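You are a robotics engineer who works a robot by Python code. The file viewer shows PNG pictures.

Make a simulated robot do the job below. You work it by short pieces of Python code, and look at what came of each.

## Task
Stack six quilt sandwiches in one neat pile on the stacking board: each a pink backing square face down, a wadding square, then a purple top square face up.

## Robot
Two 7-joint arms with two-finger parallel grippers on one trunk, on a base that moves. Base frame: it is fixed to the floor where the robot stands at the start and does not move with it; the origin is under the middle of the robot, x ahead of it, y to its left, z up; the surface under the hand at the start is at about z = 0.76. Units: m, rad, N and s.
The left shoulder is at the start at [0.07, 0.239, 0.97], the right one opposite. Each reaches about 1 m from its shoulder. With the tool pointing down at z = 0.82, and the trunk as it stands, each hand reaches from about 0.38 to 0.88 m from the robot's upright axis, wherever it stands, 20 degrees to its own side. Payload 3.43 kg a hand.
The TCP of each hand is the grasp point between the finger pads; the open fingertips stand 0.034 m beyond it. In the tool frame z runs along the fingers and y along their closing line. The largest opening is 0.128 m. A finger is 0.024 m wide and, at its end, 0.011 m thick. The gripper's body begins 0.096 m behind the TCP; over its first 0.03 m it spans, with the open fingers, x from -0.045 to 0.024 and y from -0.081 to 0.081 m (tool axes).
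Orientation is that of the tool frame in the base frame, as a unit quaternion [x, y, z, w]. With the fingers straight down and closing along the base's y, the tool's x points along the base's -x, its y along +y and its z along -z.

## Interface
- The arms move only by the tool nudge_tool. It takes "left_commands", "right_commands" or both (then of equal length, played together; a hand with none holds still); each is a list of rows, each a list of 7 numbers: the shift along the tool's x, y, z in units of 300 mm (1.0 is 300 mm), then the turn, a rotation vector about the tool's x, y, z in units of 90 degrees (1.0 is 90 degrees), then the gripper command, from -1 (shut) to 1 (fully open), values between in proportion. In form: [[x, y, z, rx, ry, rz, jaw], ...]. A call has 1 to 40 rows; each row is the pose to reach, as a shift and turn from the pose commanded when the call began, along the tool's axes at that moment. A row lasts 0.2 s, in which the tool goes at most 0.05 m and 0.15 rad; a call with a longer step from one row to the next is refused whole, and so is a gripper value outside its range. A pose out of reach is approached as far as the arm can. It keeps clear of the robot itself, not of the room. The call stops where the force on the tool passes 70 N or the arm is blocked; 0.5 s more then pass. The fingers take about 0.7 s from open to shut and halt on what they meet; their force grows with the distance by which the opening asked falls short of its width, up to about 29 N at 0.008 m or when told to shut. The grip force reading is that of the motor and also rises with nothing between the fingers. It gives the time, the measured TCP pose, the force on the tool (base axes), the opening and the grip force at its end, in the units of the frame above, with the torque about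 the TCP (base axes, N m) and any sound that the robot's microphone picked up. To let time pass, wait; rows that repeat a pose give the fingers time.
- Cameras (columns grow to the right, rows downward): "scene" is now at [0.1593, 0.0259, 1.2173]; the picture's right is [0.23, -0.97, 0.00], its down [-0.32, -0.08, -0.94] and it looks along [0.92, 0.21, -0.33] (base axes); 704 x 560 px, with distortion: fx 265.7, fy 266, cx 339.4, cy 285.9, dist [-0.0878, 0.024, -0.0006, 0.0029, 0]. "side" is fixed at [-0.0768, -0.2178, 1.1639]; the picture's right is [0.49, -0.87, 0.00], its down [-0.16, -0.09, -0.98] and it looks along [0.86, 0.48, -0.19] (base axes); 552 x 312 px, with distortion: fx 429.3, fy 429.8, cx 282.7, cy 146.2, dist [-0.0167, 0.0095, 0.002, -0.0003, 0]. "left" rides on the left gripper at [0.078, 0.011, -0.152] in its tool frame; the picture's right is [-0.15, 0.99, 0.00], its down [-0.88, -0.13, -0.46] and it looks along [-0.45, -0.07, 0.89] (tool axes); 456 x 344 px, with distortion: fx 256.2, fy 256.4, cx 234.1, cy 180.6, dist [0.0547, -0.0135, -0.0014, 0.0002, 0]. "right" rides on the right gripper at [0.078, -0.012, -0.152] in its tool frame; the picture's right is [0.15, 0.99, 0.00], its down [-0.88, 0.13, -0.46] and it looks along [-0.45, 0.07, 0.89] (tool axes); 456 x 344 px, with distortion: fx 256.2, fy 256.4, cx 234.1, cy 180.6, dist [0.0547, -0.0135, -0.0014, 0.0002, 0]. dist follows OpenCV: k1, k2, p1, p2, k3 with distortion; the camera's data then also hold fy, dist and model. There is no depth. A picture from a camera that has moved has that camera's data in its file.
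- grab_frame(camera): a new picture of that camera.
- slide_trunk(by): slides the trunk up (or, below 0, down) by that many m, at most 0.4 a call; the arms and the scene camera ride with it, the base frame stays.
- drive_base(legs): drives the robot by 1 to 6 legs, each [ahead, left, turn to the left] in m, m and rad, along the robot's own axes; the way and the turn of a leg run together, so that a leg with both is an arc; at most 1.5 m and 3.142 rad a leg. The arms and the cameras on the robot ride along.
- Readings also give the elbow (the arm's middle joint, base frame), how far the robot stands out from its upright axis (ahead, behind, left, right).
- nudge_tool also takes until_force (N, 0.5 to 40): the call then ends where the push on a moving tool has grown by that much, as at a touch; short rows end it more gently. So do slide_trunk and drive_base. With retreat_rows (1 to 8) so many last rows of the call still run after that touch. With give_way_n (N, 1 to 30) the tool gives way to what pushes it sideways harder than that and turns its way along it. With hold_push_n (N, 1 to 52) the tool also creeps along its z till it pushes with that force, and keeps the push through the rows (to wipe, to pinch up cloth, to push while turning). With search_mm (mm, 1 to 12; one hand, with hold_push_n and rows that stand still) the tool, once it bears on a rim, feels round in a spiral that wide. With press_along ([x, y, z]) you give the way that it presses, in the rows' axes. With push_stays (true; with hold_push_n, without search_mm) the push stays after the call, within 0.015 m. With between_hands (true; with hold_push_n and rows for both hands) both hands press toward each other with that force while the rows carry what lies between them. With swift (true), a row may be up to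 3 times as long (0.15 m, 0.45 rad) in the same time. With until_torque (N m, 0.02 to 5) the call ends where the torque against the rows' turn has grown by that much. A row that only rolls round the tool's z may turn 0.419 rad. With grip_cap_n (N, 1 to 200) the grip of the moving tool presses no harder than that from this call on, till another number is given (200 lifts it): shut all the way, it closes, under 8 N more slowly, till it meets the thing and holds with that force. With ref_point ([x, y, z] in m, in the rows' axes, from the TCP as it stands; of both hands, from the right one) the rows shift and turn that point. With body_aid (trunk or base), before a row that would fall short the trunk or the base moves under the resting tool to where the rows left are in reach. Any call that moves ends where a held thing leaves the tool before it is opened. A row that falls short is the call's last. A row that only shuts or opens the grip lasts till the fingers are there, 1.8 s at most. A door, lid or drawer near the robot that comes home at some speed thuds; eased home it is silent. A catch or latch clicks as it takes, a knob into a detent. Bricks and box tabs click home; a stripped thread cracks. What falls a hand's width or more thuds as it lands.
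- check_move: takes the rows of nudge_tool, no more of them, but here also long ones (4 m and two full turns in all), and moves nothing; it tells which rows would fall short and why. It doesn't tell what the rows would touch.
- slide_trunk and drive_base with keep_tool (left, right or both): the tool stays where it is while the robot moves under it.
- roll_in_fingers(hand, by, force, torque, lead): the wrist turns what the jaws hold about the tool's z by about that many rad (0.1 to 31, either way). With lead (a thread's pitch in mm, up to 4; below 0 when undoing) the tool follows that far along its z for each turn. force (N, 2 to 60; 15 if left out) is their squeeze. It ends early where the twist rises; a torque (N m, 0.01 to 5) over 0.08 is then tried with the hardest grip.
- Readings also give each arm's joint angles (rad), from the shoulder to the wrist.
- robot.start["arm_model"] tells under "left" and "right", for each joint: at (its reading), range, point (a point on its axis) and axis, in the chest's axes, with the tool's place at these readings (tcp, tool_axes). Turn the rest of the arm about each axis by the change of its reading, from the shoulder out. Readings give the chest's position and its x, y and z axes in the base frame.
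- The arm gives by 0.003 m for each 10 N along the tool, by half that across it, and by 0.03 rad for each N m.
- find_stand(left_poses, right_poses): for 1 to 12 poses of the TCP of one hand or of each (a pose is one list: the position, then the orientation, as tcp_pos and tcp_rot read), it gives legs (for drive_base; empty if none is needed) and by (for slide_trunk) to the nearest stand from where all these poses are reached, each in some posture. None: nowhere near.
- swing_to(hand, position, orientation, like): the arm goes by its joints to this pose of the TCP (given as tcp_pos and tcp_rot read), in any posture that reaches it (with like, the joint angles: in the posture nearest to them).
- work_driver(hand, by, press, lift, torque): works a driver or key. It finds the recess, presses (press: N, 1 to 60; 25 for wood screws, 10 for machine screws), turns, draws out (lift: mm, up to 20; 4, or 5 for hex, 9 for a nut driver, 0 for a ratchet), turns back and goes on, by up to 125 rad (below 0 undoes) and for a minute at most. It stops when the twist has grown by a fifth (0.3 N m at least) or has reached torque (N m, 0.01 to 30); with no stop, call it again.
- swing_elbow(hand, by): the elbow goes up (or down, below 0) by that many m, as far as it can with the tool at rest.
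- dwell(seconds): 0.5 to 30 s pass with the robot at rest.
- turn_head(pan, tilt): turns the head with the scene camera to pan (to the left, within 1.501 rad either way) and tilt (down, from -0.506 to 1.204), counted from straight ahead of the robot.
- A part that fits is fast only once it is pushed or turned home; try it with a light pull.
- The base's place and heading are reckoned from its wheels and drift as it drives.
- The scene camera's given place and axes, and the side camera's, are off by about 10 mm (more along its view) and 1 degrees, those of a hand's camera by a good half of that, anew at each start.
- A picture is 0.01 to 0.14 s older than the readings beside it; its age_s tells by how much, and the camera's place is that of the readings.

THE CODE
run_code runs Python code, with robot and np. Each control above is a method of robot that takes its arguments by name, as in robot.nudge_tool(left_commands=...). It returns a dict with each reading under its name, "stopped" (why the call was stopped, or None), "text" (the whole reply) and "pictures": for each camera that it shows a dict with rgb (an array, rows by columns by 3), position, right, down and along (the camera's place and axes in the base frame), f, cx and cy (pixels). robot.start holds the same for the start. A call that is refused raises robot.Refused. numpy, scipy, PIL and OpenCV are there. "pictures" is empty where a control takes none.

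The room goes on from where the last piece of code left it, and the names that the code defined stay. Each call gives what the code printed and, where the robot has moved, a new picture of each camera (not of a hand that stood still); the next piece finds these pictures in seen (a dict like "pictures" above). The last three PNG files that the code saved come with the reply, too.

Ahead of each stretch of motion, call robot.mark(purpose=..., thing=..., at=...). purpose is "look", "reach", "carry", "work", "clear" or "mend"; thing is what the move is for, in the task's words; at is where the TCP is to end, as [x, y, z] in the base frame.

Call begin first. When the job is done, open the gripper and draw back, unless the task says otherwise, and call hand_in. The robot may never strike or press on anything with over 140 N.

Request:
begin()

```text
The code runs in /workdir/runs/start0.
time_s: 0.0
left_tcp_pos: [0.4586, 0.3913, 1.0823]
left_tcp_rot: [0.0, 1.0, -0.001, -0.001]
left_force: [-0.4, -0.1, -0.2]
left_torque: [-0.03, 0.02, 0.02]
left_width: 0.1279
left_gripper_force: 0.1
left_joint angles: [2.463, 1.021, -1.785, 1.763, -0.991, 2.012, -2.318]
left_elbow: [0.2313, 0.5894, 1.1612]
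right_tcp_pos: [0.5704, -0.0435, 1.0811]
right_tcp_rot: [0.0, 1.0, 0.0, 0.0]
right_force: [0.1, 1.0, 0.6]
right_torque: [0.0, -0.01, -0.01]
right_width: 0.128
right_gripper_force: 0.1
right_joint angles: [2.032, 0.265, -1.306, 1.368, -1.176, 2.011, -1.888]
right_elbow: [0.4433, -0.322, 1.1639]
trunk travel left (down, up): [-0.45, 0.49]
robot x, y, heading: [-0.0017, -0.0007, 0.003]
stands out: [0.621, 0.299, 0.669, 0.4]
chest position: [0.0032, 0.001, 0.9694]
chest axes: [[1.0, 0.0, -0.0037], [0.0, 1.0, -0.0014], [0.0037, 0.0014, 1.0]]
head pan, tilt: [0.227, 0.335]
at 0 s; pictures: scene, right, left, side
```

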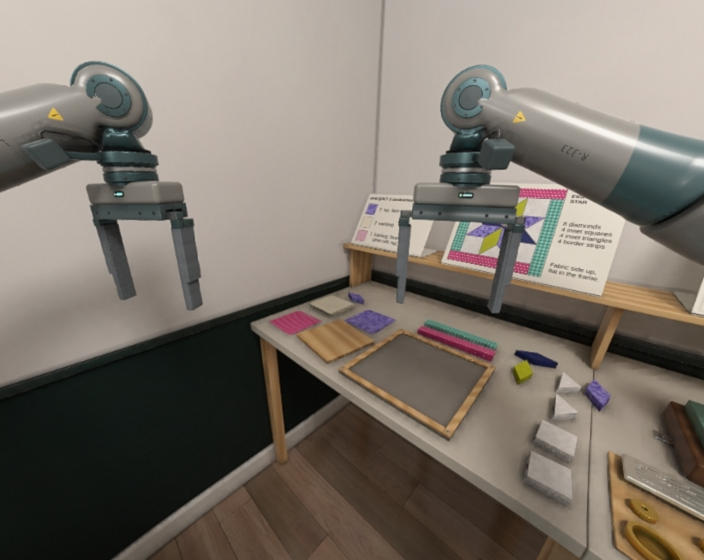

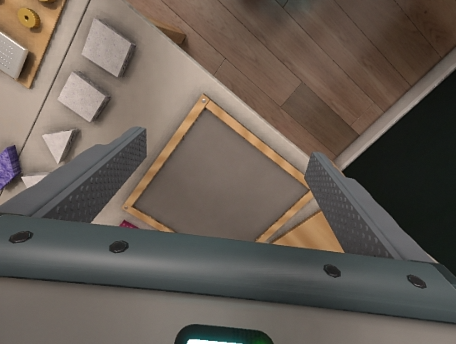

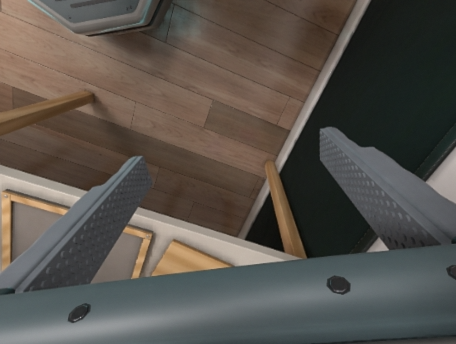

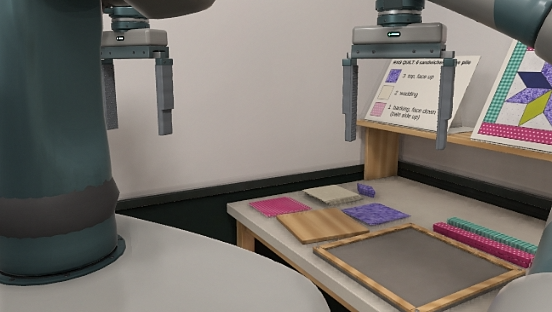

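```python
import numpy as np, cv2
from PIL import Image
print(robot.start.keys())
for k,v in robot.start['pictures'].items():
    print(k,{a:(b if a!='rgb' else b.shape) for a,b in v.items()})
print(robot.start['text'])
print(robot.start['arm_model'])
def crop(im,box,s,name):
    Image.fromarray(im).crop(box).resize(((box[2]-box[0])*s,(box[3]-box[1])*s),Image.LANCZOS).save(name)
P=robot.start['pictures']
crop(P['scene']['rgb'],(240,270,460,400),5,'a.png')
crop(P['side']['rgb'],(220,160,460,280),5,'b.png')
crop(P['side']['rgb'],(350,40,500,150),6,'c.png')
```

```text
dict_keys(['stopped', 'text', 'time_s', 'left_tcp_pos', 'left_tcp_rot', 'left_force', 'left_torque', 'left_width', 'left_gripper_force', 'left_joint angles', 'left_elbow', 'right_tcp_pos', 'right_tcp_rot', 'right_force', 'right_torque', 'right_width', 'right_gripper_force', 'right_joint angles', 'right_elbow', 'trunk travel left (down, up)', 'robot x, y, heading', 'stands out', 'chest position', 'chest axes', 'head pan, tilt', 'pictures', 'arm_model'])
scene {'position': array([0.1593, 0.0259, 1.2173]), 'right': array([ 2.254e-01, -9.743e-01,  5.000e-04]), 'down': array([-0.3243, -0.0755, -0.9429]), 'along': array([ 0.9187,  0.2123, -0.333 ]), 'f': 265.7, 'cx': 339.4, 'cy': 285.9, 'fy': 266.0, 'dist': array([-0.0878,  0.024 , -0.0006,  0.0029,  0.    ]), 'model': 'radial', 'age_s': 0.039, 'rgb': (560, 704, 3)}
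right {'position': array([ 0.4931, -0.0559,  1.2354]), 'right': array([-1.459e-01,  9.893e-01, -1.000e-04]), 'down': array([0.8809, 0.13  , 0.4551]), 'along': array([ 0.4503,  0.0663, -0.8904]), 'f': 256.2, 'cx': 234.1, 'cy': 180.6, 'fy': 256.4, 'dist': array([ 0.0547, -0.0135, -0.0014,  0.0002,  0.    ]), 'model': 'radial', 'age_s': 0.042, 'rgb': (344, 456, 3)}
left {'position': array([0.3814, 0.4016, 1.2345]), 'right': array([ 1.456e-01,  9.893e-01, -8.000e-04]), 'down': array([ 0.8816, -0.1293,  0.4539]), 'along': array([ 0.449 , -0.0667, -0.891 ]), 'f': 256.2, 'cx': 234.1, 'cy': 180.6, 'fy': 256.4, 'dist': array([ 0.0547, -0.0135, -0.0014,  0.0002,  0.    ]), 'model': 'radial', 'age_s': 0.048, 'rgb': (344, 456, 3)}
side {'position': array([-0.0768, -0.2178,  1.1639]), 'right': array([ 0.489 , -0.8723,  0.    ]), 'down': array([-0.1616, -0.0906, -0.9827]), 'along': array([ 0.8572,  0.4805, -0.1853]), 'f': 429.3, 'cx': 282.7, 'cy': 146.2, 'fy': 429.8, 'dist': array([-0.0167,  0.0095,  0.002 , -0.0003,  0.    ]), 'model': 'radial', 'age_s': 0.055, 'rgb': (312, 552, 3)}
time_s: 0.0
left_tcp_pos: [0.4586, 0.3913, 1.0823]
left_tcp_rot: [0.0, 1.0, -0.001, -0.001]
left_force: [-0.4, -0.1, -0.2]
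left_torque: [-0.03, 0.02, 0.02]
left_width: 0.1279
left_gripper_force: 0.1
left_joint angles: [2.463, 1.021, -1.785, 1.763, -0.991, 2.012, -2.318]
left_elbow: [0.2313, 0.5894, 1.1612]
right_tcp_pos: [0.5704, -0.0435, 1.0811]
right_tcp_rot: [0.0, 1.0, 0.0, 0.0]
right_force: [0.1, 1.0, 0.6]
right_torque: [0.0, -0.01, -0.01]
right_width: 0.128
right_gripper_force: 0.1
right_joint angles: [2.032, 0.265, -1.306, 1.368, -1.176, 2.011, -1.888]
right_elbow: [0.4433, -0.322, 1.1639]
trunk travel left (down, up): [-0.45, 0.49]
robot x, y, heading: [-0.0017, -0.0007, 0.003]
stands out: [0.621, 0.299, 0.669, 0.4]
chest position: [0.0032, 0.001, 0.9694]
chest axes: [[1.0, 0.0, -0.0037], [0.0, 1.0, -0.0014], [0.0037, 0.0014, 1.0]]
head pan, tilt: [0.227, 0.335]
{'left': {'at': [2.46336, 1.02172, -1.786, 1.76208, -0.99082, 2.01184, -2.31867], 'range': [[-1.15192, 2.96706], [-0.40143, 2.56563], [-2.56563, 2.56563], [0.03491, 2.51327], [-2.86234, 2.86234], [-2.00713, 2.00713], [-3.00197, 3.00197]], 'point': [[0.0664, 0.162, 0.0008], [0.0664, 0.2381, 0.0009], [0.1083, 0.3477, 0.0535], [0.2284, 0.5866, 0.1929], [0.3091, 0.5393, 0.2555], [0.4493, 0.3875, 0.3539], [0.4497, 0.3876, 0.2989]], 'axis': [[0.0, -1.0, -0.0014], [-0.7811, -0.0009, 0.6245], [-0.3259, -0.8525, -0.4088], [0.6493, 0.1125, -0.7522], [-0.6126, 0.6634, -0.4297], [0.7328, 0.6805, 0.0058], [-0.0064, -0.0016, 1.0]], 'slides': [False, False, False, False, False, False, False], 'tcp': [0.4509, 0.3879, 0.1179], 'tool_axes': [[-1.0, -0.0005, -0.0064], [-0.0005, 1.0, 0.0016], [0.0064, 0.0016, -1.0]]}, 'right': {'at': [2.03121, 0.26442, -1.30586, 1.36799, -1.17583, 2.00975, -1.88845], 'range': [[-1.15192, 2.96706], [-0.40143, 2.56563], [-2.56563, 2.56563], [0.03491, 2.51327], [-2.86234, 2.86234], [-2.00713, 2.00713], [-3.00197, 3.00197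]], 'point': [[0.0664, -0.1646, 0.0004], [0.0664, -0.2408, 0.0003], [0.1773, -0.2744, 0.0558], [0.4397, -0.3226, 0.1966], [0.4967, -0.2446, 0.2542], [0.5608, -0.0479, 0.3523], [0.5611, -0.0478, 0.2973]], 'axis': [[0.0, -1.0, -0.0014], [0.4477, 0.0012, -0.8942], [0.8631, -0.262, 0.4317], [-0.4933, -0.2539, 0.832], [0.2799, 0.8592, 0.4282], [-0.95, 0.3122, -0.0055], [0.0063, 0.0017, -1.0]], 'slides': [False, False, False, False, False, False, False], 'tcp': [0.5623, -0.0475, 0.1163], 'tool_axes': [[-1.0, -0.0001, -0.0063], [-0.0002, 1.0, 0.0017], [0.0063, 0.0017, -1.0]]}}
at 0 s; pictures: a.png, b.png, c.png
```

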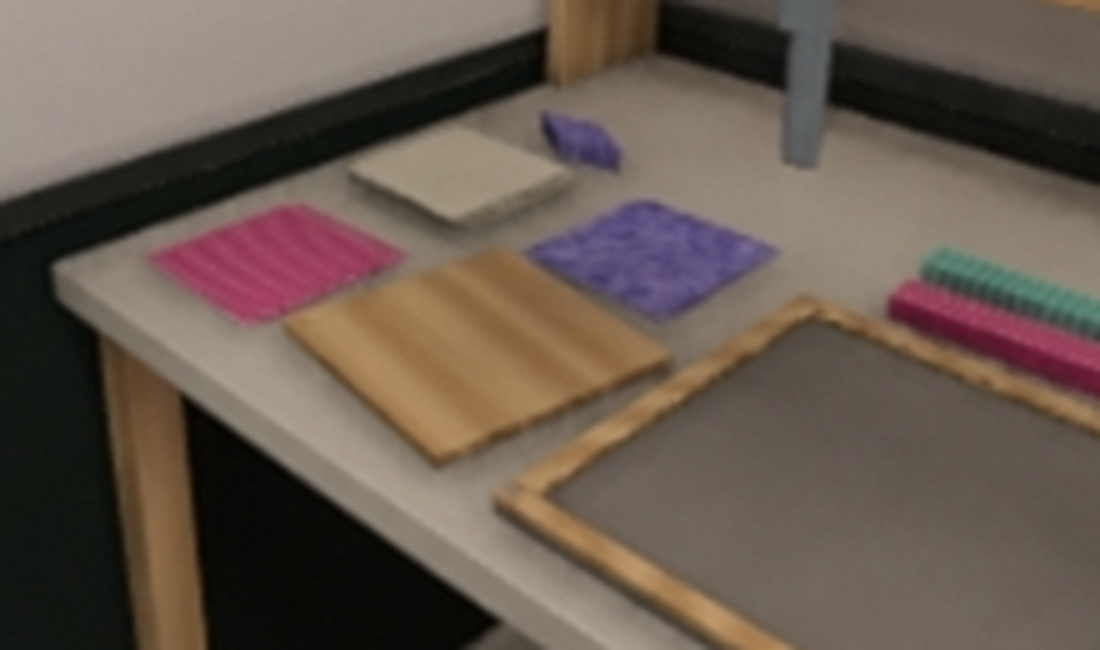

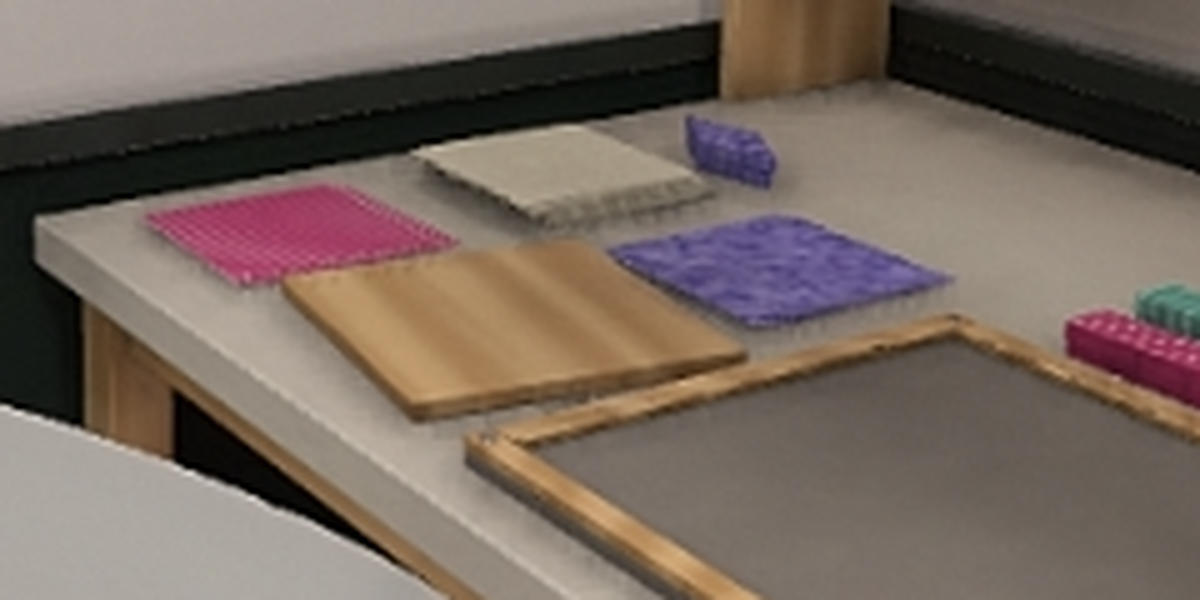

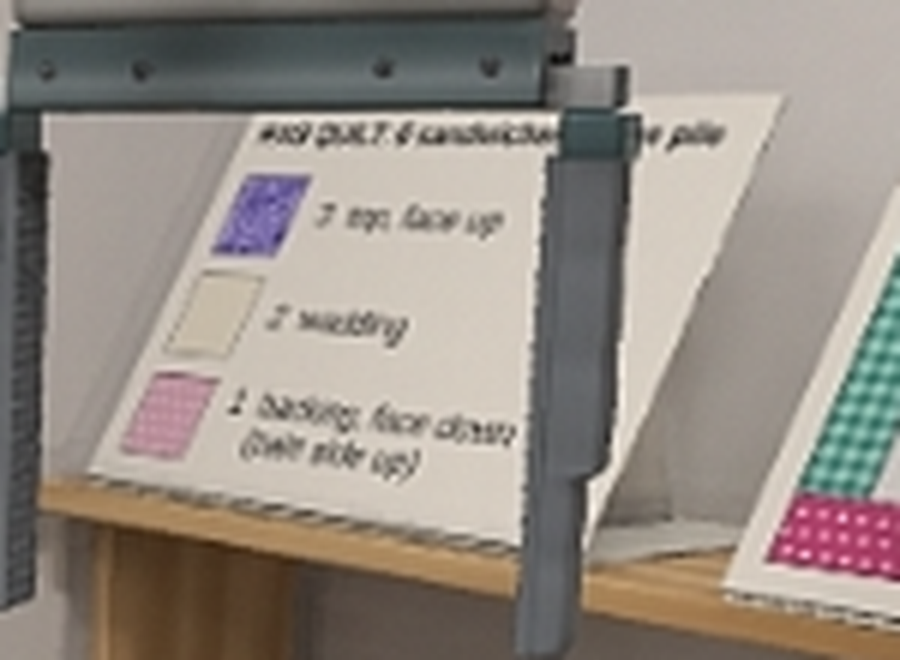

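```python
from scipy.spatial.transform import Rotation as Rot
np.set_printoptions(precision=4,suppress=True,linewidth=160)
def K(c): return np.array([[c['f'],0,c['cx']],[0,c['fy'],c['cy']],[0,0,1.]])
def ray(c,u,v):
    p=cv2.undistortPointsIter(np.array([[[u,v]]],float),K(c),np.array(c['dist'],float),None,None,(3,100,1e-10))[0,0]
    d=p[0]*np.array(c['right'])+p[1]*np.array(c['down'])+np.array(c['along'])
    return d/np.linalg.norm(d)
def onz(c,u,v,z):
    d=ray(c,u,v);p=np.array(c['position']);return p+d*(z-p[2])/d[2]
def proj(c,X):
    X=np.atleast_2d(X)-np.array(c['position'])
    Y=np.stack([X@c['right'],X@c['down'],X@c['along']],1)
    return cv2.projectPoints(Y,np.zeros(3),np.zeros(3),K(c),np.array(c['dist'],float))[0][:,0]
def tri(obs):
    A=np.zeros((3,3));b=np.zeros(3)
    for c,u,v in obs:
        d=ray(c,u,v);M=np.eye(3)-np.outer(d,d);A+=M;b+=M@np.array(c['position'])
    X=np.linalg.solve(A,b)
    return X,[round(float(np.linalg.norm(np.cross(X-c['position'],ray(c,u,v)))),4) for c,u,v in obs]
S=P['scene'];D=P['side']
sa=lambda x,y:(240+x/5-.5,270+y/5-.5)
sb=lambda x,y:(220+x/5-.5,160+y/5-.5)
pts={'pink':[((150,260),(145,215)),((295,203),(330,184)),((405,257),(460,241)),((243,323),(243,286))],
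'wad':[((348,170),(410,152)),((455,125),(572,123)),((572,173),(715,185)),((452,220),(540,210))],
'purple':[((525,250),(607,250)),((645,198),(785,213)),((780,250),(955,280)),((660,320),(755,327))],
'board':[((284,322),(282,278)),((497,245),(580,238)),((670,355),(746,352)),((440,458),(415,408))],
'table':[((52,265),(35,220))],'frame':[((497,495),(466,438)),((808,296),(957,314))]}
for k,v in pts.items():
    print(k)
    for a,b in v:
        print('  ',tri([(S,*sa(*a)),(D,*sb(*b))]),onz(S,*sa(*a),0.765),onz(D,*sb(*b),0.765))
for u,v in [(251,323),(586,548),(450,437),(340,371),(495,368)]:
    print(onz(S,u,v,0.76))
print(onz(P['left'],2,191,.77),onz(P['left'],153,232,.77),onz(P['left'],173,240,.77),onz(P['right'],205,95,.77))
```

```text
pink
   (array([0.9886, 0.4982, 0.7463]), [0.003, 0.003]) [0.9596 0.4787 0.765 ] [0.936  0.4659 0.765 ]
   (array([1.0927, 0.4209, 0.753 ]), [0.0073, 0.0073]) [1.081  0.4101 0.765 ] [1.043  0.3999 0.765 ]
   (array([1.0391, 0.3063, 0.7467]), [0.0029, 0.0029]) [1.0095 0.2947 0.765 ] [0.9844 0.2829 0.765 ]
   (array([0.9395, 0.3988, 0.7326]), [0.0016, 0.0016]) [0.8894 0.3734 0.765 ] [0.8607 0.3526 0.765 ]
wad
   (array([1.145 , 0.391 , 0.7646]), [0.006, 0.006]) [1.1556 0.3903 0.765 ] [1.1292 0.388  0.765 ]
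   (array([1.2745, 0.3302, 0.7616]), [0.0062, 0.0062]) [1.2799 0.3276 0.765 ] [1.2454 0.3227 0.765 ]
   (array([1.2197, 0.2084, 0.7491]), [0.0047, 0.0047]) [1.1933 0.2011 0.765 ] [1.1577 0.1909 0.765 ]
   (array([1.1122, 0.2872, 0.7476]), [0.0016, 0.0016]) [1.0796 0.2771 0.765 ] [1.059  0.2657 0.765 ]
purple
   (array([1.0514, 0.2157, 0.7548]), [0.0054, 0.0054]) [1.0413 0.21   0.765 ] [1.0109 0.204  0.765 ]
   (array([1.1353, 0.1352, 0.7678]), [0.0069, 0.0069]) [1.1559 0.1336 0.765 ] [1.1249 0.1364 0.765 ]
   (array([1.0872, 0.0246, 0.7588]), [0.0049, 0.0049]) [1.0841 0.0222 0.765 ] [1.0569 0.0211 0.765 ]
   (array([0.9706, 0.1019, 0.7548]), [0.0037, 0.0037]) [0.9587 0.0986 0.765 ] [0.9365 0.0939 0.765 ]
board
   (array([0.9101, 0.3546, 0.755 ]), [0.0025, 0.0025]) [0.8973 0.3468 0.765 ] [0.8817 0.3406 0.765 ]
   (array([1.062 , 0.2386, 0.7534]), [0.0031, 0.0031]) [1.0447 0.2324 0.765 ] [1.0228 0.2252 0.765 ]
   (array([0.9135, 0.0888, 0.7628]), [0.003, 0.003]) [0.9147 0.087  0.765 ] [0.9016 0.0872 0.765 ]
   (array([0.7796, 0.2064, 0.7577]), [0.0024, 0.0024]) [0.7727 0.2025 0.765 ] [0.7604 0.199  0.765 ]
table
   (array([1.0064, 0.5974, 0.7213]), [0.0022, 0.0022]) [0.9343 0.5464 0.765 ] [0.8966 0.5171 0.765 ]
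frame
   (array([0.745 , 0.1641, 0.7648]), [0.0018, 0.0018]) [0.747  0.1632 0.765 ] [0.7418 0.1642 0.765 ]
   (array([0.9921, 0.0031, 0.7734]), [0.0039, 0.0039]) [1.0152 0.0005 0.765 ] [1.0055 0.0082 0.765 ]
[0.9402 0.546  0.76  ]
[ 0.4322 -0.2607  0.76  ]
[ 0.5828 -0.1038  0.76  ]
[0.7435 0.1593 0.76  ]
[ 0.8457 -0.2629  0.76  ]
[ 0.5715 -0.0986  0.77  ] [0.7174 0.1673 0.77  ] [0.7464 0.2059 0.77  ] [ 0.5713 -0.0954  0.77  ]
at 0 s; pictures: none, as the robot has not moved
```

```python
L=P['left'];Rr=P['right']
w=[onz(L,240,237,0),onz(L,352,10,0),onz(L,300,115,0),onz(Rr,345,165,0),onz(Rr,455,72,0),onz(S,288,452,0),onz(S,135,558,0),onz(S,350,403,0)]
e=[onz(L,0,165,.755),onz(L,300,257,.755),onz(Rr,130,0,.755),onz(Rr,320,180,.755)]
print(np.array(e))
d=e[1]-e[0];ang=np.arctan2(d[1],d[0]);print(np.degrees(ang), np.degrees(np.arctan2(*(e[3]-e[2])[[1,0]])))
t_=np.array([np.cos(ang),np.sin(ang),0]);n_=np.array([np.sin(ang),-np.cos(ang),0])
for p in w+e: print(p,round(p@n_,3),round(p@t_,3))
for p in [onz(L,92,97,0),onz(L,270,165,0),onz(S,282,462,0),onz(L,150,33,0.1),onz(L,170,10,0.1)]: print('leg',p,round(p@n_,3),round(p@t_,3))
crop(P['left']['rgb'],(0,0,456,344),2,'a.png')
crop(P['scene']['rgb'],(0,0,704,560),2,'b.png')
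```

```text
[[ 0.5224 -0.0867  0.755 ]
 [ 0.8548  0.4951  0.755 ]
 [ 0.4557 -0.2209  0.755 ]
 [ 0.7085  0.1573  0.755 ]]
60.25999916999411 56.242439053404965
[1.3891 0.2887 0.    ] 1.063 0.94
[0.3246 0.8795 0.    ] -0.154 0.925
[0.7034 0.6698 0.    ] 0.278 0.93
[0.944  0.5935 0.    ] 0.525 0.984
[0.4596 0.9029 0.    ] -0.049 1.012
[1.0128 0.4902 0.    ] 0.636 0.928
[0.4782 0.8613 0.    ] -0.012 0.985
[1.4202 0.2507 0.    ] 1.109 0.922
[ 0.5224 -0.0867  0.755 ] 0.497 0.184
[0.8548 0.4951 0.755 ] 0.497 0.854
[ 0.4557 -0.2209  0.755 ] 0.505 0.034
[0.7085 0.1573 0.755 ] 0.537 0.488
leg [ 0.487  -0.2701  0.    ] 0.557 0.007
leg [0.9402 0.5085 0.    ] 0.564 0.908
leg [0.9544 0.4972 0.    ] 0.582 0.905
leg [0.2885 0.093  0.1   ] 0.204 0.224
leg [0.2298 0.1868 0.1   ] 0.107 0.276
at 0 s; pictures: a.png, b.png
```

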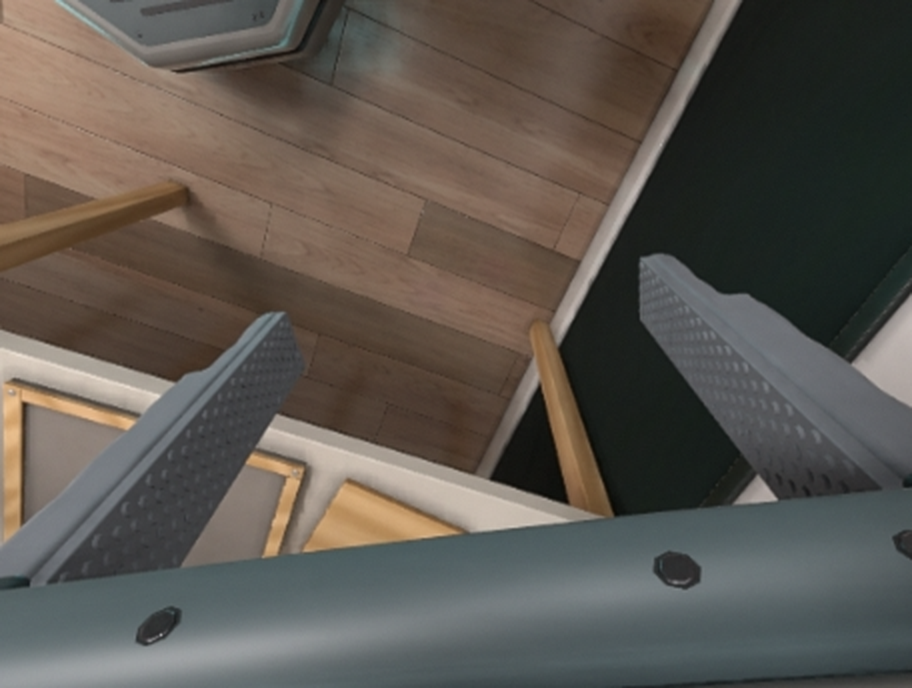

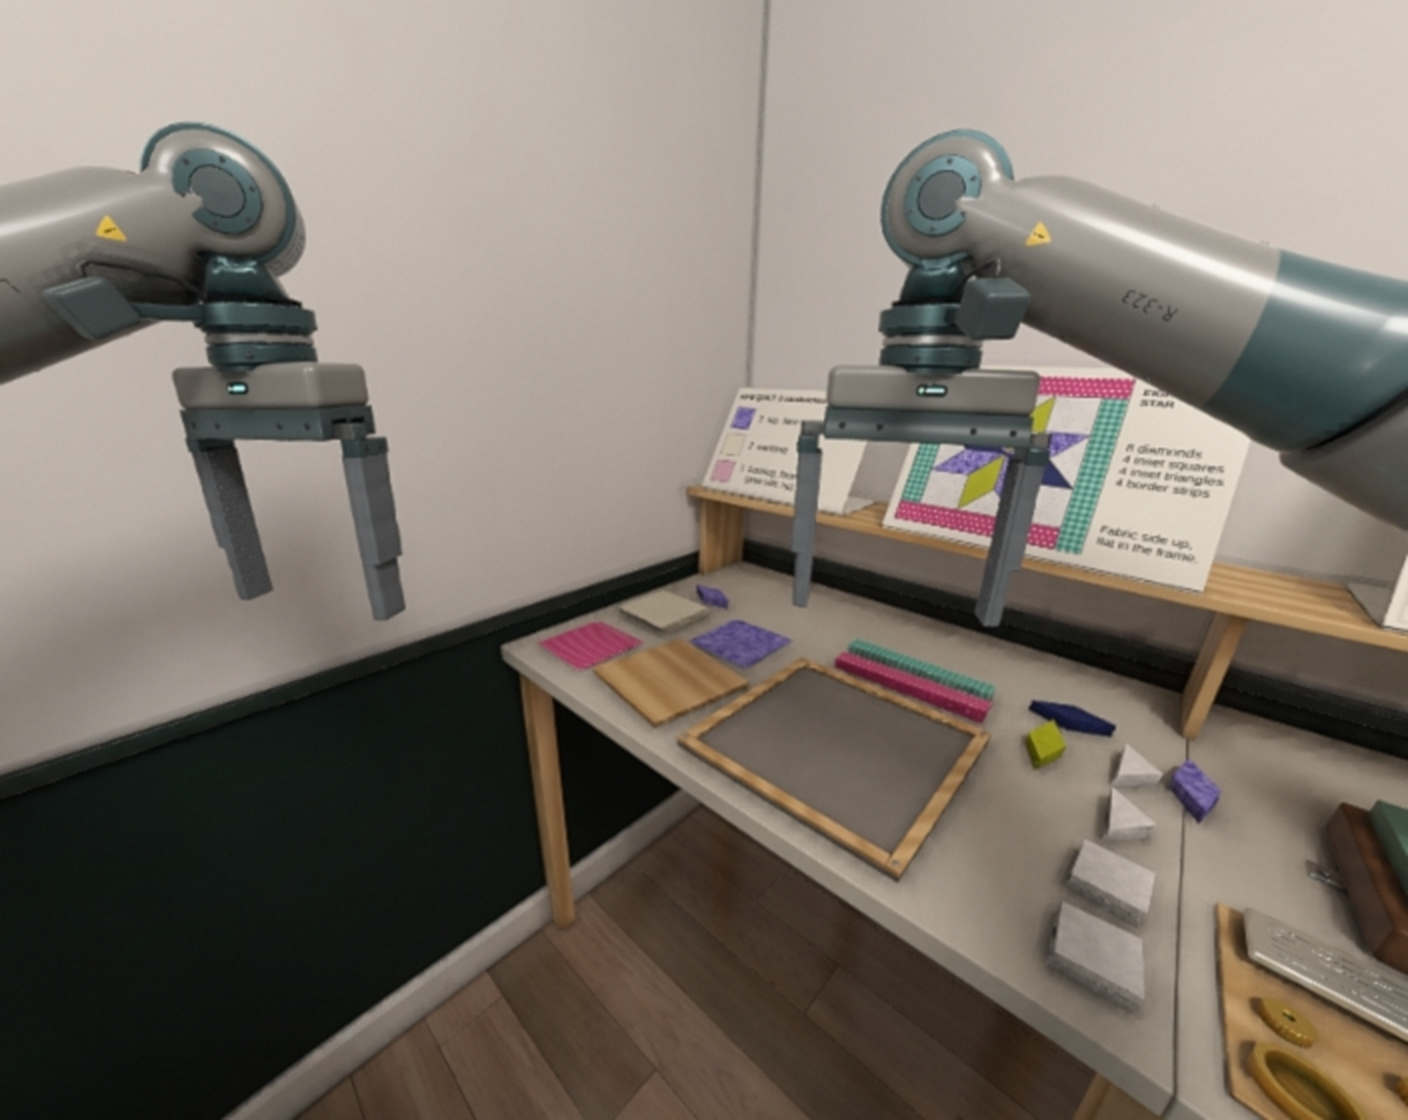

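```python
import time
from scipy.optimize import least_squares
AM=robot.start['arm_model']
def fk(hand,q):
    m=AM[hand];R=np.eye(3);p=np.zeros(3);pts=[]
    for i in range(7):
        a=np.array(m['axis'][i]);a/=np.linalg.norm(a);c=np.array(m['point'][i])
        pts.append(R@c+p)
        Ri=Rot.from_rotvec(a*(q[i]-m['at'][i])).as_matrix()
        p=R@(c-Ri@c)+p;R=R@Ri
    return R@np.array(m['tcp'])+p,R@np.array(m['tool_axes']).T,np.array(pts)
A=np.radians(58);t_=np.array([np.cos(A),np.sin(A),0]);n_=np.array([np.sin(A),-np.cos(A),0]);z_=np.array([0,0,1.])
RT=np.stack([n_,t_,z_],1)
def W(n,t,z): return RT@np.array([n,t,z])
def TT(p): return np.array(p)@RT
def Rz(a): return Rot.from_euler('z',a,degrees=True).as_matrix()
R0=np.diag([-1.,1,-1])
def ik(hand,p,R,q0,w=0.02):
    lo,hi=np.array(AM[hand]['range']).T
    def f(q):
        a,b,_=fk(hand,q);return np.r_[(a-p)*10,Rot.from_matrix(b@R.T).as_rotvec()*2,w*(q-q0)]
    r=least_squares(f,np.clip(q0,lo+.03,hi-.03),bounds=(lo+.02,hi-.02));return r.x,np.linalg.norm(r.fun[:6])
def evalstand(n,t,hd,dz,hand,targets,q0):
    Rc=RT@Rz(hd);pc=W(n,t,0.9694+dz)
    for nm,p,R in targets:
        q,e=ik(hand,Rc.T@(W(*p)-pc),Rc.T@RT@R,np.array(q0))
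        _,_,pts=fk(hand,q)
        print(hand,nm,'err %.3f'%e,q.round(2),'elbow',TT(Rc@pts[3]+pc).round(2))
Ry=lambda a:Rot.from_euler('y',a,degrees=True).as_matrix()
Rx=lambda a:Rot.from_euler('x',a,degrees=True).as_matrix()
tg=[('pink',(.633,.871,.79),Rz(90)@R0),('pinkup',(.633,.8,.95),Rz(90)@R0),('wad',(.838,.883,.80),Rz(90)@R0),('purp',(.833,.667,.79),Rz(90)@R0),('board',(.653,.671,.8),Rz(90)@R0),('board0',(.653,.671,.8),R0),('lay',(.6,.671,.8),Ry(-60)@Rz(90)@R0),('layt',(.653,.61,.8),Rx(60)@R0)]
for st in [(.2,.55,25,.2),(.2,.52,32,.2),(.2,.52,32,.3)]:
    print(st);evalstand(*st,'right',tg,[1.2,.3,-.8,1.2,-1.,1.5,-.5])
print(robot.check_move(right_commands=[[0,0,0.5,0,0,-0.5,0]])['text'])
```

```text
(0.2, 0.55, 25, 0.2)
right pink err 0.001 [ 1.35  0.04 -1.68  1.55 -1.79  1.45 -2.74] elbow [0.73 0.55 1.07]
right pinkup err 0.000 [ 1.45  0.19 -1.39  1.85 -1.64  1.75 -2.63] elbow [0.77 0.5  1.13]
right wad err 0.434 [ 1.56  0.05 -1.99  1.19 -1.57  1.13 -2.98] elbow [0.75 0.55 1.16]
right purp err 0.206 [ 1.74  0.43 -2.25  1.7  -1.57  0.95 -2.98] elbow [0.79 0.39 1.22]
right board err 0.001 [ 1.28  0.5  -1.62  2.09 -1.88  1.53 -2.67] elbow [0.78 0.36 1.06]
right board0 err 0.000 [ 1.16  0.5  -1.47  2.09 -1.93  1.66 -1.15] elbow [0.76 0.35 1.02]
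right lay err 0.001 [-0.45 -0.38 -0.64  2.24 -1.24 -1.13 -0.9 ] elbow [0.16 0.46 0.81]
right layt err 0.001 [ 0.4   1.08 -1.02  2.28 -2.17  0.44 -1.7 ] elbow [0.61 0.07 0.97]
(0.2, 0.52, 32, 0.2)
right pink err 0.000 [ 1.34  0.12 -1.66  1.56 -1.79  1.46 -2.7 ] elbow [0.75 0.56 1.07]
right pinkup err 0.000 [ 1.44  0.27 -1.37  1.86 -1.64  1.77 -2.58] elbow [0.78 0.5  1.12]
right wad err 0.368 [ 1.55  0.15 -1.95  1.19 -1.57  1.16 -2.98] elbow [0.77 0.55 1.15]
right purp err 0.128 [ 1.71  0.55 -2.21  1.72 -1.58  1.   -2.98] elbow [0.81 0.38 1.2 ]
right board err 0.001 [ 1.26  0.58 -1.59  2.12 -1.89  1.55 -2.61] elbow [0.8  0.37 1.05]
right board0 err 0.000 [ 1.13  0.57 -1.43  2.12 -1.94  1.67 -1.08] elbow [0.78 0.36 1.01]
right lay err 0.001 [-0.4  -0.38 -0.61  2.22 -1.3  -1.22 -0.83] elbow [0.18 0.44 0.8 ]
right layt err 0.001 [ 0.21  1.11 -0.85  2.33 -2.36  0.45 -1.52] elbow [0.64 0.07 0.96]
(0.2, 0.52, 32, 0.3)
right pink err 0.001 [ 1.24  0.08 -1.78  1.42 -1.87  1.3  -2.74] elbow [0.73 0.56 1.13]
right pinkup err 0.000 [ 1.37  0.28 -1.55  1.84 -1.77  1.59 -2.6 ] elbow [0.78 0.5  1.19]
right wad err 0.408 [ 1.45  0.08 -2.12  1.08 -1.57  0.97 -2.98] elbow [0.75 0.57 1.2 ]
right purp err 0.111 [ 1.62  0.43 -2.4   1.58 -1.58  0.77 -2.98] elbow [0.81 0.43 1.27]
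right board err 0.001 [ 1.21  0.54 -1.8   1.98 -2.03  1.34 -2.62] elbow [0.79 0.38 1.13]
right board0 err 0.000 [ 1.03  0.56 -1.56  1.98 -2.1   1.51 -1.14] elbow [0.77 0.35 1.07]
right lay err 0.001 [-0.46 -0.38 -0.46  2.   -1.34 -0.99 -0.58] elbow [0.17 0.42 0.9 ]
right layt err 0.001 [ 0.17  1.02 -0.98  2.09 -2.34  0.27 -1.69] elbow [0.62 0.09 1.03]
every row is in reach
at 0 s; pictures: scene, side
```

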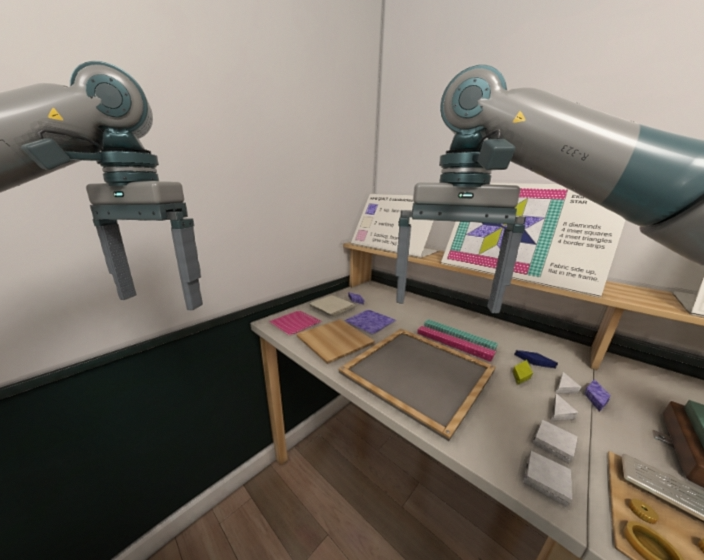

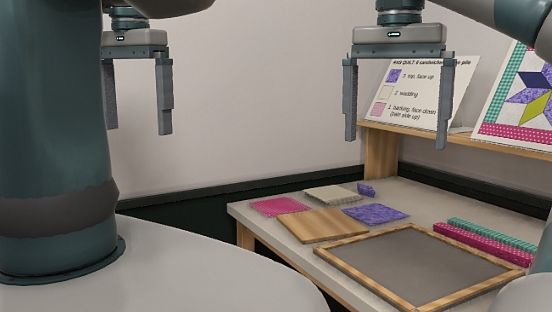

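```python
st=(.19,.51,38,.22)
Rc=RT@Rz(st[2]);pc=W(st[0],st[1],.9694+st[3])
rng=np.random.default_rng(0)
for nm,p,R in [('A',(.46,.76,.92),Ry(-45)@R0),('B',(.47,.78,.90),Ry(-60)@R0),('C',(.47,.78,.88),Ry(-80)@R0@Rz(180)),('D',(.48,.78,.93),Ry(-35)@R0),('hand',(.62,.70,.85),Ry(-80)@R0)]:
    sols=[]
    for k in range(25):
        lo,hi=np.array(AM['left']['range']).T
        q,e=ik('left',Rc.T@(W(*p)-pc),Rc.T@RT@R,rng.uniform(lo,hi)*0.6+0.4*np.array([.3,.3,-.5,2,0,0,0]),w=0.005)
        if e<0.01:
            _,_,pts=fk('left',q);el=TT(Rc@pts[3]+pc)
            sols.append((el[1],q.round(2),el.round(2),pts[3].round(2),np.minimum(q-lo,hi-q).min().round(2)))
    sols.sort(key=lambda s:s[0])
    print(nm,'wrist rob',pts[5].round(2))
    for s in sols[::3]: print('  ',s[1:])
```

```text
Traceback (most recent call last):
  File "code5", line 14, in <module>
    print(nm,'wrist rob',pts[5].round(2))
                         ~~~^^^
KeyError: 5
at 0 s; pictures: none, as the robot has not moved
```

```python
def search(hand,p,R,N=25):
    sols=[]
    lo,hi=np.array(AM[hand]['range']).T
    for k in range(N):
        q,e=ik(hand,Rc.T@(W(*p)-pc),Rc.T@RT@R,rng.uniform(lo,hi)*0.6+0.4*np.array([.3,.3,-.5,2,0,0,0]),w=0.005)
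        if e<0.01:
            _,_,pp=fk(hand,q);el=TT(Rc@pp[3]+pc)
            sols.append((el[1],q.round(2),el.round(2),pp[3].round(2),pp[5].round(2),np.minimum(q-lo,hi-q).min().round(2)))
    sols.sort(key=lambda s:s[0])
    for s in sols[::3]: print('  ',*s[1:])
for nm,p,R in [('A',(.49,.78,.90),Ry(-40)@R0),('B',(.47,.80,.87),Ry(-55)@R0),('C',(.47,.78,.84),Ry(-70)@R0@Rz(180)),('D',(.48,.78,.90),Ry(-25)@R0),('hand',(.62,.70,.85),Ry(-80)@R0)]:
    print(nm);search('left',p,R)
```

```text
A
B
C
D
hand
   [-0.35 -0.3  -0.44  2.18  0.34 -0.72 -0.73] [0.09 0.56 0.8 ] [-0.05  0.1  -0.39] [ 0.27  0.03 -0.3 ] 0.1
   [-0.26 -0.13 -0.58  2.18  0.12 -0.66 -0.36] [0.08 0.63 0.77] [-0.01  0.17 -0.42] [ 0.27  0.03 -0.3 ] 0.27
   [-0.16  0.   -0.7   2.18 -0.08 -0.66 -0.02] [0.07 0.7  0.76] [ 0.02  0.22 -0.43] [ 0.27  0.03 -0.3 ] 0.33
   [-0.02  0.14 -0.87  2.18 -0.3  -0.71  0.35] [0.08 0.78 0.76] [ 0.08  0.27 -0.43] [ 0.27  0.03 -0.3 ] 0.33
   [ 0.05  0.19 -0.95  2.18 -0.38 -0.74  0.5 ] [0.09 0.81 0.77] [ 0.11  0.3  -0.42] [ 0.27  0.03 -0.3 ] 0.33
   [ 0.46  0.36 -1.42  2.18 -0.63 -1.01  1.11] [0.17 0.95 0.82] [ 0.26  0.36 -0.37] [ 0.27  0.03 -0.3 ] 0.33
at 0 s; pictures: none, as the robot has not moved
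```

```python
st=(.14,.52,45,.24)
Rc=RT@Rz(st[2]);pc=W(st[0],st[1],.9694+st[3])
print('base target',W(st[0],st[1],0),st[2]-32)
for nm,p,R in [('C',(.39,.77,.87),Ry(-72)@R0@Rz(180)),('C2',(.40,.77,.90),Ry(-75)@R0@Rz(180))]:
    print(nm,Rc.T@(W(*p)-pc))
    for q0 in [[-.5,0,-.7,2.3,0,-.6,-2.8],[-.2,.15,-.9,2.3,-.3,-.6,-2.6],[0,.3,-1.1,2.3,-.5,-.8,-2.3],[-.7,-.1,-.5,2.3,.3,-.6,2.6],[-.3,.1,-.8,2.3,-2.5,.6,0],[-.3,.1,-.8,2.3,2.5,.6,0]]:
        q,e=ik('left',Rc.T@(W(*p)-pc),Rc.T@RT@R,np.array(q0));pp=fk('left',q)[2]
        print(round(e,3),q.round(2),TT(Rc@pp[3]+pc).round(2),pp[3].round(2),pp[5].round(2))
tg=[('pink',(.633,.871,.79),R0),('pink90',(.633,.871,.79),Rz(90)@R0),('pinkup',(.633,.8,.95),R0),('wad',(.838,.883,.80),R0),('wadup',(.838,.883,.90),R0),('purp',(.833,.667,.79),R0),('board0',(.653,.671,.8),R0),('lay',(.6,.671,.8),Ry(-45)@Rz(90)@R0),('layt',(.653,.61,.8),Rx(60)@R0)]
evalstand(*st,'right',tg,[1.2,.5,-1.4,1.6,-1.7,1.5,-1.2])
```

```text
base target [0.3943 0.3668 0.    ] 13
C [ 0.3536 -0.     -0.3394]
0.082 [-0.25  0.46 -0.74  2.49  0.   -0.72 -2.98] [-0.15  0.8   0.82] [-0.01  0.41 -0.39] [ 0.2   0.16 -0.28]
0.082 [-0.14  0.55 -0.88  2.49 -0.17 -0.74 -2.74] [-0.15  0.86  0.83] [ 0.04  0.44 -0.38] [ 0.2   0.16 -0.28]
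0.082 [ 0.06  0.65 -1.13  2.49 -0.4  -0.8  -2.41] [-0.12  0.93  0.85] [ 0.1   0.48 -0.36] [ 0.2   0.16 -0.28]
0.082 [-0.48  0.09 -0.38  2.49  0.49 -0.86  2.59] [-0.12  0.64  0.82] [-0.1   0.27 -0.39] [ 0.2   0.16 -0.28]
0.081 [-0.4   0.26 -0.52  2.49 -2.84  0.77 -0.26] [-0.14  0.71  0.81] [-0.07  0.33 -0.4 ] [ 0.2   0.16 -0.28]
0.081 [-0.03  0.61 -1.01  2.49  2.84  0.77  0.59] [-0.13  0.9   0.84] [ 0.07  0.46 -0.37] [ 0.2   0.16 -0.28]
C2 [ 0.3606 -0.0071 -0.3094]
0.175 [-0.22  0.44 -0.74  2.49  0.01 -0.67 -2.98] [-0.14  0.81  0.82] [ 0.    0.4  -0.39] [ 0.2   0.15 -0.27]
0.175 [-0.13  0.52 -0.86  2.49 -0.16 -0.68 -2.75] [-0.13  0.85  0.83] [ 0.04  0.43 -0.38] [ 0.2   0.15 -0.27]
0.175 [ 0.07  0.63 -1.11  2.49 -0.42 -0.75 -2.4 ] [-0.11  0.93  0.85] [ 0.11  0.47 -0.36] [ 0.2   0.15 -0.27]
0.175 [-0.46  0.06 -0.37  2.49  0.56 -0.83  2.53] [-0.1   0.63  0.81] [-0.09  0.25 -0.4 ] [ 0.2   0.15 -0.27]
0.174 [-0.35  0.27 -0.55  2.49 -2.84  0.71 -0.23] [-0.13  0.72  0.81] [-0.05  0.34 -0.4 ] [ 0.2   0.15 -0.27]
0.174 [-0.03  0.58 -0.98  2.49  2.84  0.71  0.57] [-0.13  0.89  0.84] [ 0.07  0.45 -0.37] [ 0.2   0.15 -0.27]
right pink err 0.000 [ 1.19  0.45 -1.51  1.62 -1.91  1.49 -1.18] elbow [0.73 0.55 1.06]
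right pink90 err 0.000 [ 1.28  0.45 -1.65  1.62 -1.84  1.39 -2.72] elbow [0.74 0.56 1.09]
right pinkup err 0.000 [ 1.38  0.62 -1.38  1.95 -1.69  1.7  -1.05] elbow [0.77 0.49 1.15]
right wad err 0.000 [ 1.27  0.43 -1.46  0.99 -1.79  1.41 -1.79] elbow [0.74 0.57 1.1 ]
right wadup err 0.000 [ 1.39  0.47 -1.42  1.1  -1.74  1.56 -1.74] elbow [0.75 0.56 1.14]
right purp err 0.000 [ 1.15  0.95 -1.45  1.63 -1.83  1.37 -1.67] elbow [0.77 0.34 1.1 ]
right board0 err 0.000 [ 1.09  0.91 -1.49  2.12 -1.97  1.48 -1.14] elbow [0.76 0.35 1.08]
right lay err 0.000 [ 1.42  0.32 -2.32  2.32 -2.37  1.92 -1.71] elbow [0.72 0.6  1.13]
right layt err 0.001 [-0.3   1.27 -0.47  2.19 -2.4   0.14 -1.47] elbow [0.63 0.1  1.06]
at 0 s; pictures: none, as the robot has not moved
```

```python
from scipy.spatial.transform import Slerp
from scipy.interpolate import PchipInterpolator
last=dict(robot.start)
def upd(r):
    global last
    last.update({k:v for k,v in r.items() if k!='pictures'});return r
def pose(hand): return np.array(last[hand+'_tcp_pos']),Rot.from_quat(last[hand+'_tcp_rot']).as_matrix()
def show(r,hand='right'):
    p=TT(r[hand+'_tcp_pos']);R=RT.T@Rot.from_quat(r[hand+'_tcp_rot']).as_matrix()
    print(hand,'t=%.1f'%r['time_s'],'ntz',p.round(4),'rot',np.degrees(Rot.from_matrix(R@R0.T).as_rotvec()).round(1),'F',TT(r[hand+'_force']).round(1),'w',r[hand+'_width'],'gf',r[hand+'_gripper_force'],'elb',TT(r[hand+'_elbow']).round(2),'q',np.round(r[hand+'_joint angles'],2),'stop',r['stopped'])
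def torows(hand,seq):
    p0,Rq=pose(hand)
    return [list(map(float,np.r_[Rq.T@(p-p0)/0.3,Rot.from_matrix(Rq.T@R).as_rotvec()/(np.pi/2),np.clip(w/0.064-1,-1,1)])) for p,R,w in seq]
def path(hand,keys,w0=None,v=0.045,wv=0.135,ease=True,n=None):
    # keys: (base pos, base R, opening); smooth path from the present pose
    p0,Rq=pose(hand);w0=last[hand+'_width'] if w0 is None else w0
    ks=[(p0,Rq,w0)]+list(keys)
    s=[0]
    for a,b in zip(ks[:-1],ks[1:]):
        s.append(s[-1]+max(np.linalg.norm(b[0]-a[0])/v,Rot.from_matrix(b[1]@a[1].T).magnitude()/wv,0.3))
    s=np.array(s)
    Pp=PchipInterpolator(s,np.array([TT(k[0]) for k in ks]));Sl=Slerp(s,Rot.from_matrix([k[1] for k in ks]))
    N=n or int(np.ceil(s[-1]))+(1 if ease else 0)
    while True:
        wt=np.ones(N)
        if ease and N>2: wt[0]=.6;wt[-1]=.45
        u=np.minimum(np.cumsum(wt)/wt.sum()*s[-1],s[-1])
        seq=[(RT@Pp(x),Sl(x).as_matrix(),float(np.interp(x,s,[k[2] for k in ks]))) for x in u]
        al=[ks[0]]+seq
        if all(np.linalg.norm(b[0]-a[0])<0.049 and Rot.from_matrix(b[1]@a[1].T).magnitude()<0.147 for a,b in zip(al[:-1],al[1:])): return seq
        N+=1
def run(hand,seq,**kw):
    r=upd(robot.nudge_tool(**{hand+'_commands':torows(hand,seq)},**kw));show(r,hand);return r
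def mark(purpose,thing,p): robot.mark(purpose=purpose,thing=thing,at=[round(float(x),4) for x in p])
pl=Rc.T@(W(.40,.77,.83)-W(st[0],st[1],0));Rl=Rc.T@RT@Ry(-80)@R0@Rz(180)
q,e=ik('left',pl-[0,0,.9694+.24],Rl,np.array([-.35,.2,-.65,2.3,0,-.7,-2.8]));print(q,e,TT(Rc@fk('left',q)[2][3]+pc),pl)
mark('reach','pink backing square',pose('right')[0])
r=upd(robot.slide_trunk(by=0.24,keep_tool='both'));print(r['text'])
```

```text
[-0.2991  0.4598 -0.7312  2.3286 -0.0658 -0.4086 -2.9516] 0.0001250210621638254 [-0.167   0.7918  0.827 ] [ 0.3606 -0.0071  0.83  ]
time_s: 4.1
left_tcp_pos: [0.4594, 0.3904, 1.0821]
left_tcp_rot: [0.0, 1.0, -0.001, -0.001]
left_force: [-0.5, 0.4, -0.2]
left_torque: [0.03, 0.01, -0.04]
left_width: 0.1279
left_gripper_force: 0.1
left_joint angles: [2.166, 1.227, -1.951, 2.155, -1.311, 1.616, -2.244]
left_elbow: [0.2197, 0.631, 1.296]
right_tcp_pos: [0.5697, -0.0447, 1.0803]
right_tcp_rot: [0.0, 1.0, 0.0, 0.0]
right_force: [0.0, 0.0, 0.4]
right_torque: [-0.02, -0.04, 0.0]
right_width: 0.128
right_gripper_force: 0.1
right_joint angles: [1.703, 0.379, -1.456, 1.756, -1.419, 1.71, -1.747]
right_elbow: [0.478, -0.367, 1.2651]
trunk travel left (down, up): [-0.69, 0.25]
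robot x, y, heading: [-0.0017, -0.0007, 0.003]
stands out: [0.616, 0.299, 0.713, 0.432]
chest position: [0.004, 0.0008, 1.2081]
chest axes: [[1.0, 0.0, -0.0037], [0.0, 1.0, -0.0014], [0.0037, 0.0014, 1.0]]
head pan, tilt: [0.227, 0.335]
at 4 s; pictures: scene, side
```

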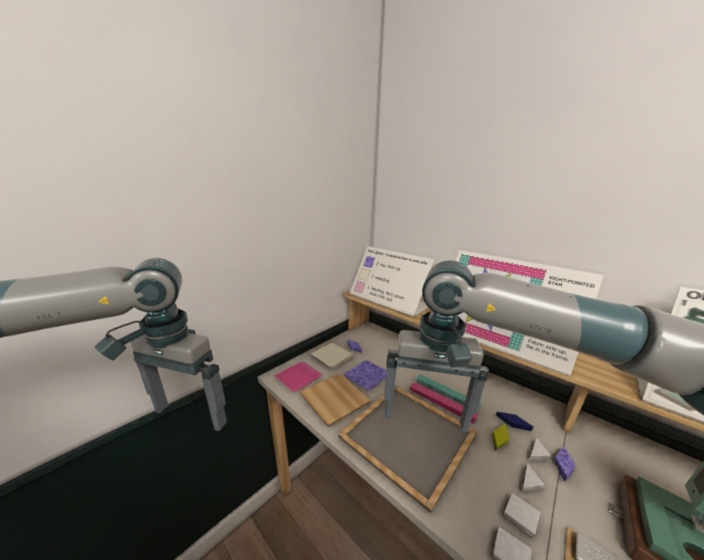

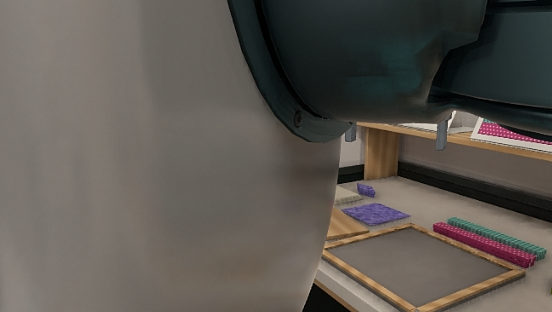

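```python
P1=dict(seen)
for roll in (165,195):
    Rl=Rc.T@RT@Ry(-80)@R0@Rz(roll)
    q,e=ik('left',pl-[0,0,1.2081],Rl,np.array([-.35,.35,-.65,2.3,0,-.5,-2.7]));print(roll,q,e,TT(Rc@fk('left',q)[2][3]+pc))
    if e<0.01 and q[6]>-2.85 and q[6]<0: ql,Rl_=q,Rl
q0=np.array(last['left_joint angles'])
for s in np.linspace(0,1,9):
    p,R,pp=fk('left',q0+s*(ql-q0));p=p+[0,0,1.2081];print(p.round(2),TT(p).round(2),TT(pp[3]+[0,0,1.2081]).round(2))
pr=Rc.T@(W(.68,.74,1.02)-W(st[0],st[1],0));Rr_=Rc.T@RT@R0
mark('reach','pink backing square',pr)
r=run('right',path('right',[(pr,Rr_,0.06)]))
```

```text
165 [-0.3146  0.4432 -0.7079  2.3321 -0.0079 -0.4116 -2.7577] 4.2445779235560325e-05 [-0.1671  0.7831  0.8259]
195 [-0.2365  0.5158 -0.818   2.3322 -0.2598 -0.4282 -2.982 ] 7.319731378432095e-05 [-0.1639  0.8231  0.8314]
[0.45 0.39 1.09] [0.18 0.57 1.09] [-0.15  0.65  1.3 ]
[0.43 0.27 1.03] [0.22 0.46 1.03] [-0.09  0.66  1.26]
[0.39 0.16 1.  ] [0.25 0.34 1.  ] [-0.05  0.67  1.2 ]
[0.36 0.06 1.  ] [0.27 0.24 1.  ] [-0.02  0.65  1.12]
[ 0.34 -0.01  1.02] [0.29 0.18 1.02] [-0.01  0.62  1.03]
[ 0.36 -0.04  1.03] [0.32 0.15 1.03] [-0.04  0.57  0.94]
[ 0.38 -0.05  1.  ] [0.35 0.16 1.  ] [-0.09  0.5   0.87]
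[ 0.4  -0.03  0.93] [0.35 0.18 0.93] [-0.16  0.42  0.83]
[ 0.36 -0.01  0.83] [0.31 0.19 0.83] [-0.24  0.33  0.82]
right t=6.8 ntz [0.5747 0.0938 1.0228] rot [  0.3  -0.  -12.9] F [-0.6 -0.   0.7] w 0.06 gf 0.1 elb [ 0.61 -0.25  1.23] q [ 1.63  0.82 -1.5   2.03 -1.49  1.65 -1.14] stop None
at 7 s; pictures: scene, right, side
```

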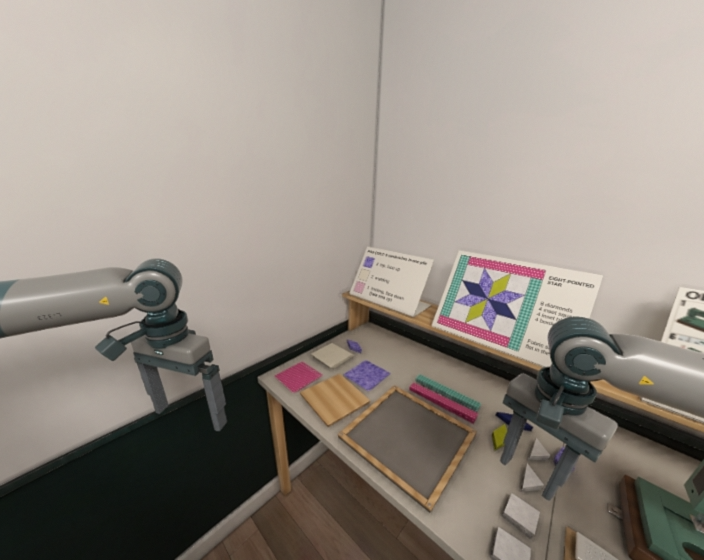

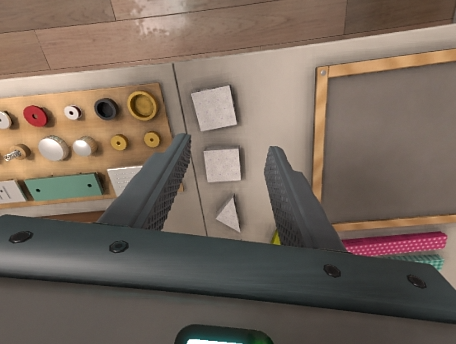

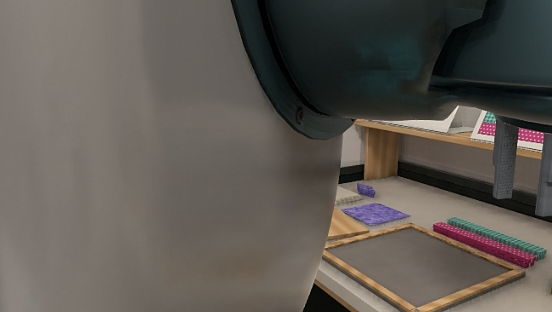

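```python
P2=dict(seen)
Rl=Rc.T@RT@Ry(-80)@R0@Rz(165)
mark('clear','left arm, away from the wall',pl)
r=upd(robot.swing_to(hand='left',position=pl.tolist(),orientation=Rot.from_matrix(Rl).as_quat().tolist(),like=ql.tolist()))
show(r,'left');print(r['text'])
```

```text
left t=14.6 ntz [0.31   0.1846 0.8294] rot [ 111.3  -27.8 -137. ] F [-0.6  0.9  1.1] w 0.1279 gf 0.1 elb [-0.24  0.34  0.83] q [-0.3   0.47 -0.74  2.34 -0.1  -0.41 -2.66] stop None
time_s: 14.6
left_tcp_pos: [0.3607, -0.0077, 0.8294]
left_tcp_rot: [0.74, -0.2, 0.556, 0.321]
left_force: [0.0, 1.1, 1.1]
left_torque: [0.02, 0.0, 0.02]
left_width: 0.1279
left_gripper_force: 0.1
left_joint angles: [-0.3, 0.466, -0.744, 2.335, -0.099, -0.41, -2.665]
left_elbow: [-0.023, 0.4098, 0.8265]
right_tcp_pos: [0.536, -0.2256, 1.0231]
right_tcp_rot: [0.382, 0.924, 0.002, 0.001]
right_force: [-0.3, 0.4, 0.3]
right_torque: [-0.01, 0.01, 0.02]
right_width: 0.06
right_gripper_force: 0.0
right_joint angles: [1.628, 0.819, -1.501, 2.028, -1.491, 1.649, -1.143]
right_elbow: [0.3864, -0.5275, 1.2289]
trunk travel left (down, up): [-0.69, 0.25]
robot x, y, heading: [-0.0017, -0.0007, 0.003]
stands out: [0.6, 0.299, 0.494, 0.602]
chest position: [0.0033, -0.0001, 1.2102]
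chest axes: [[1.0, 0.0, -0.0024], [0.0, 1.0, 0.0005], [0.0024, -0.0005, 1.0]]
head pan, tilt: [0.227, 0.335]
at 15 s; pictures: scene, left, side
```

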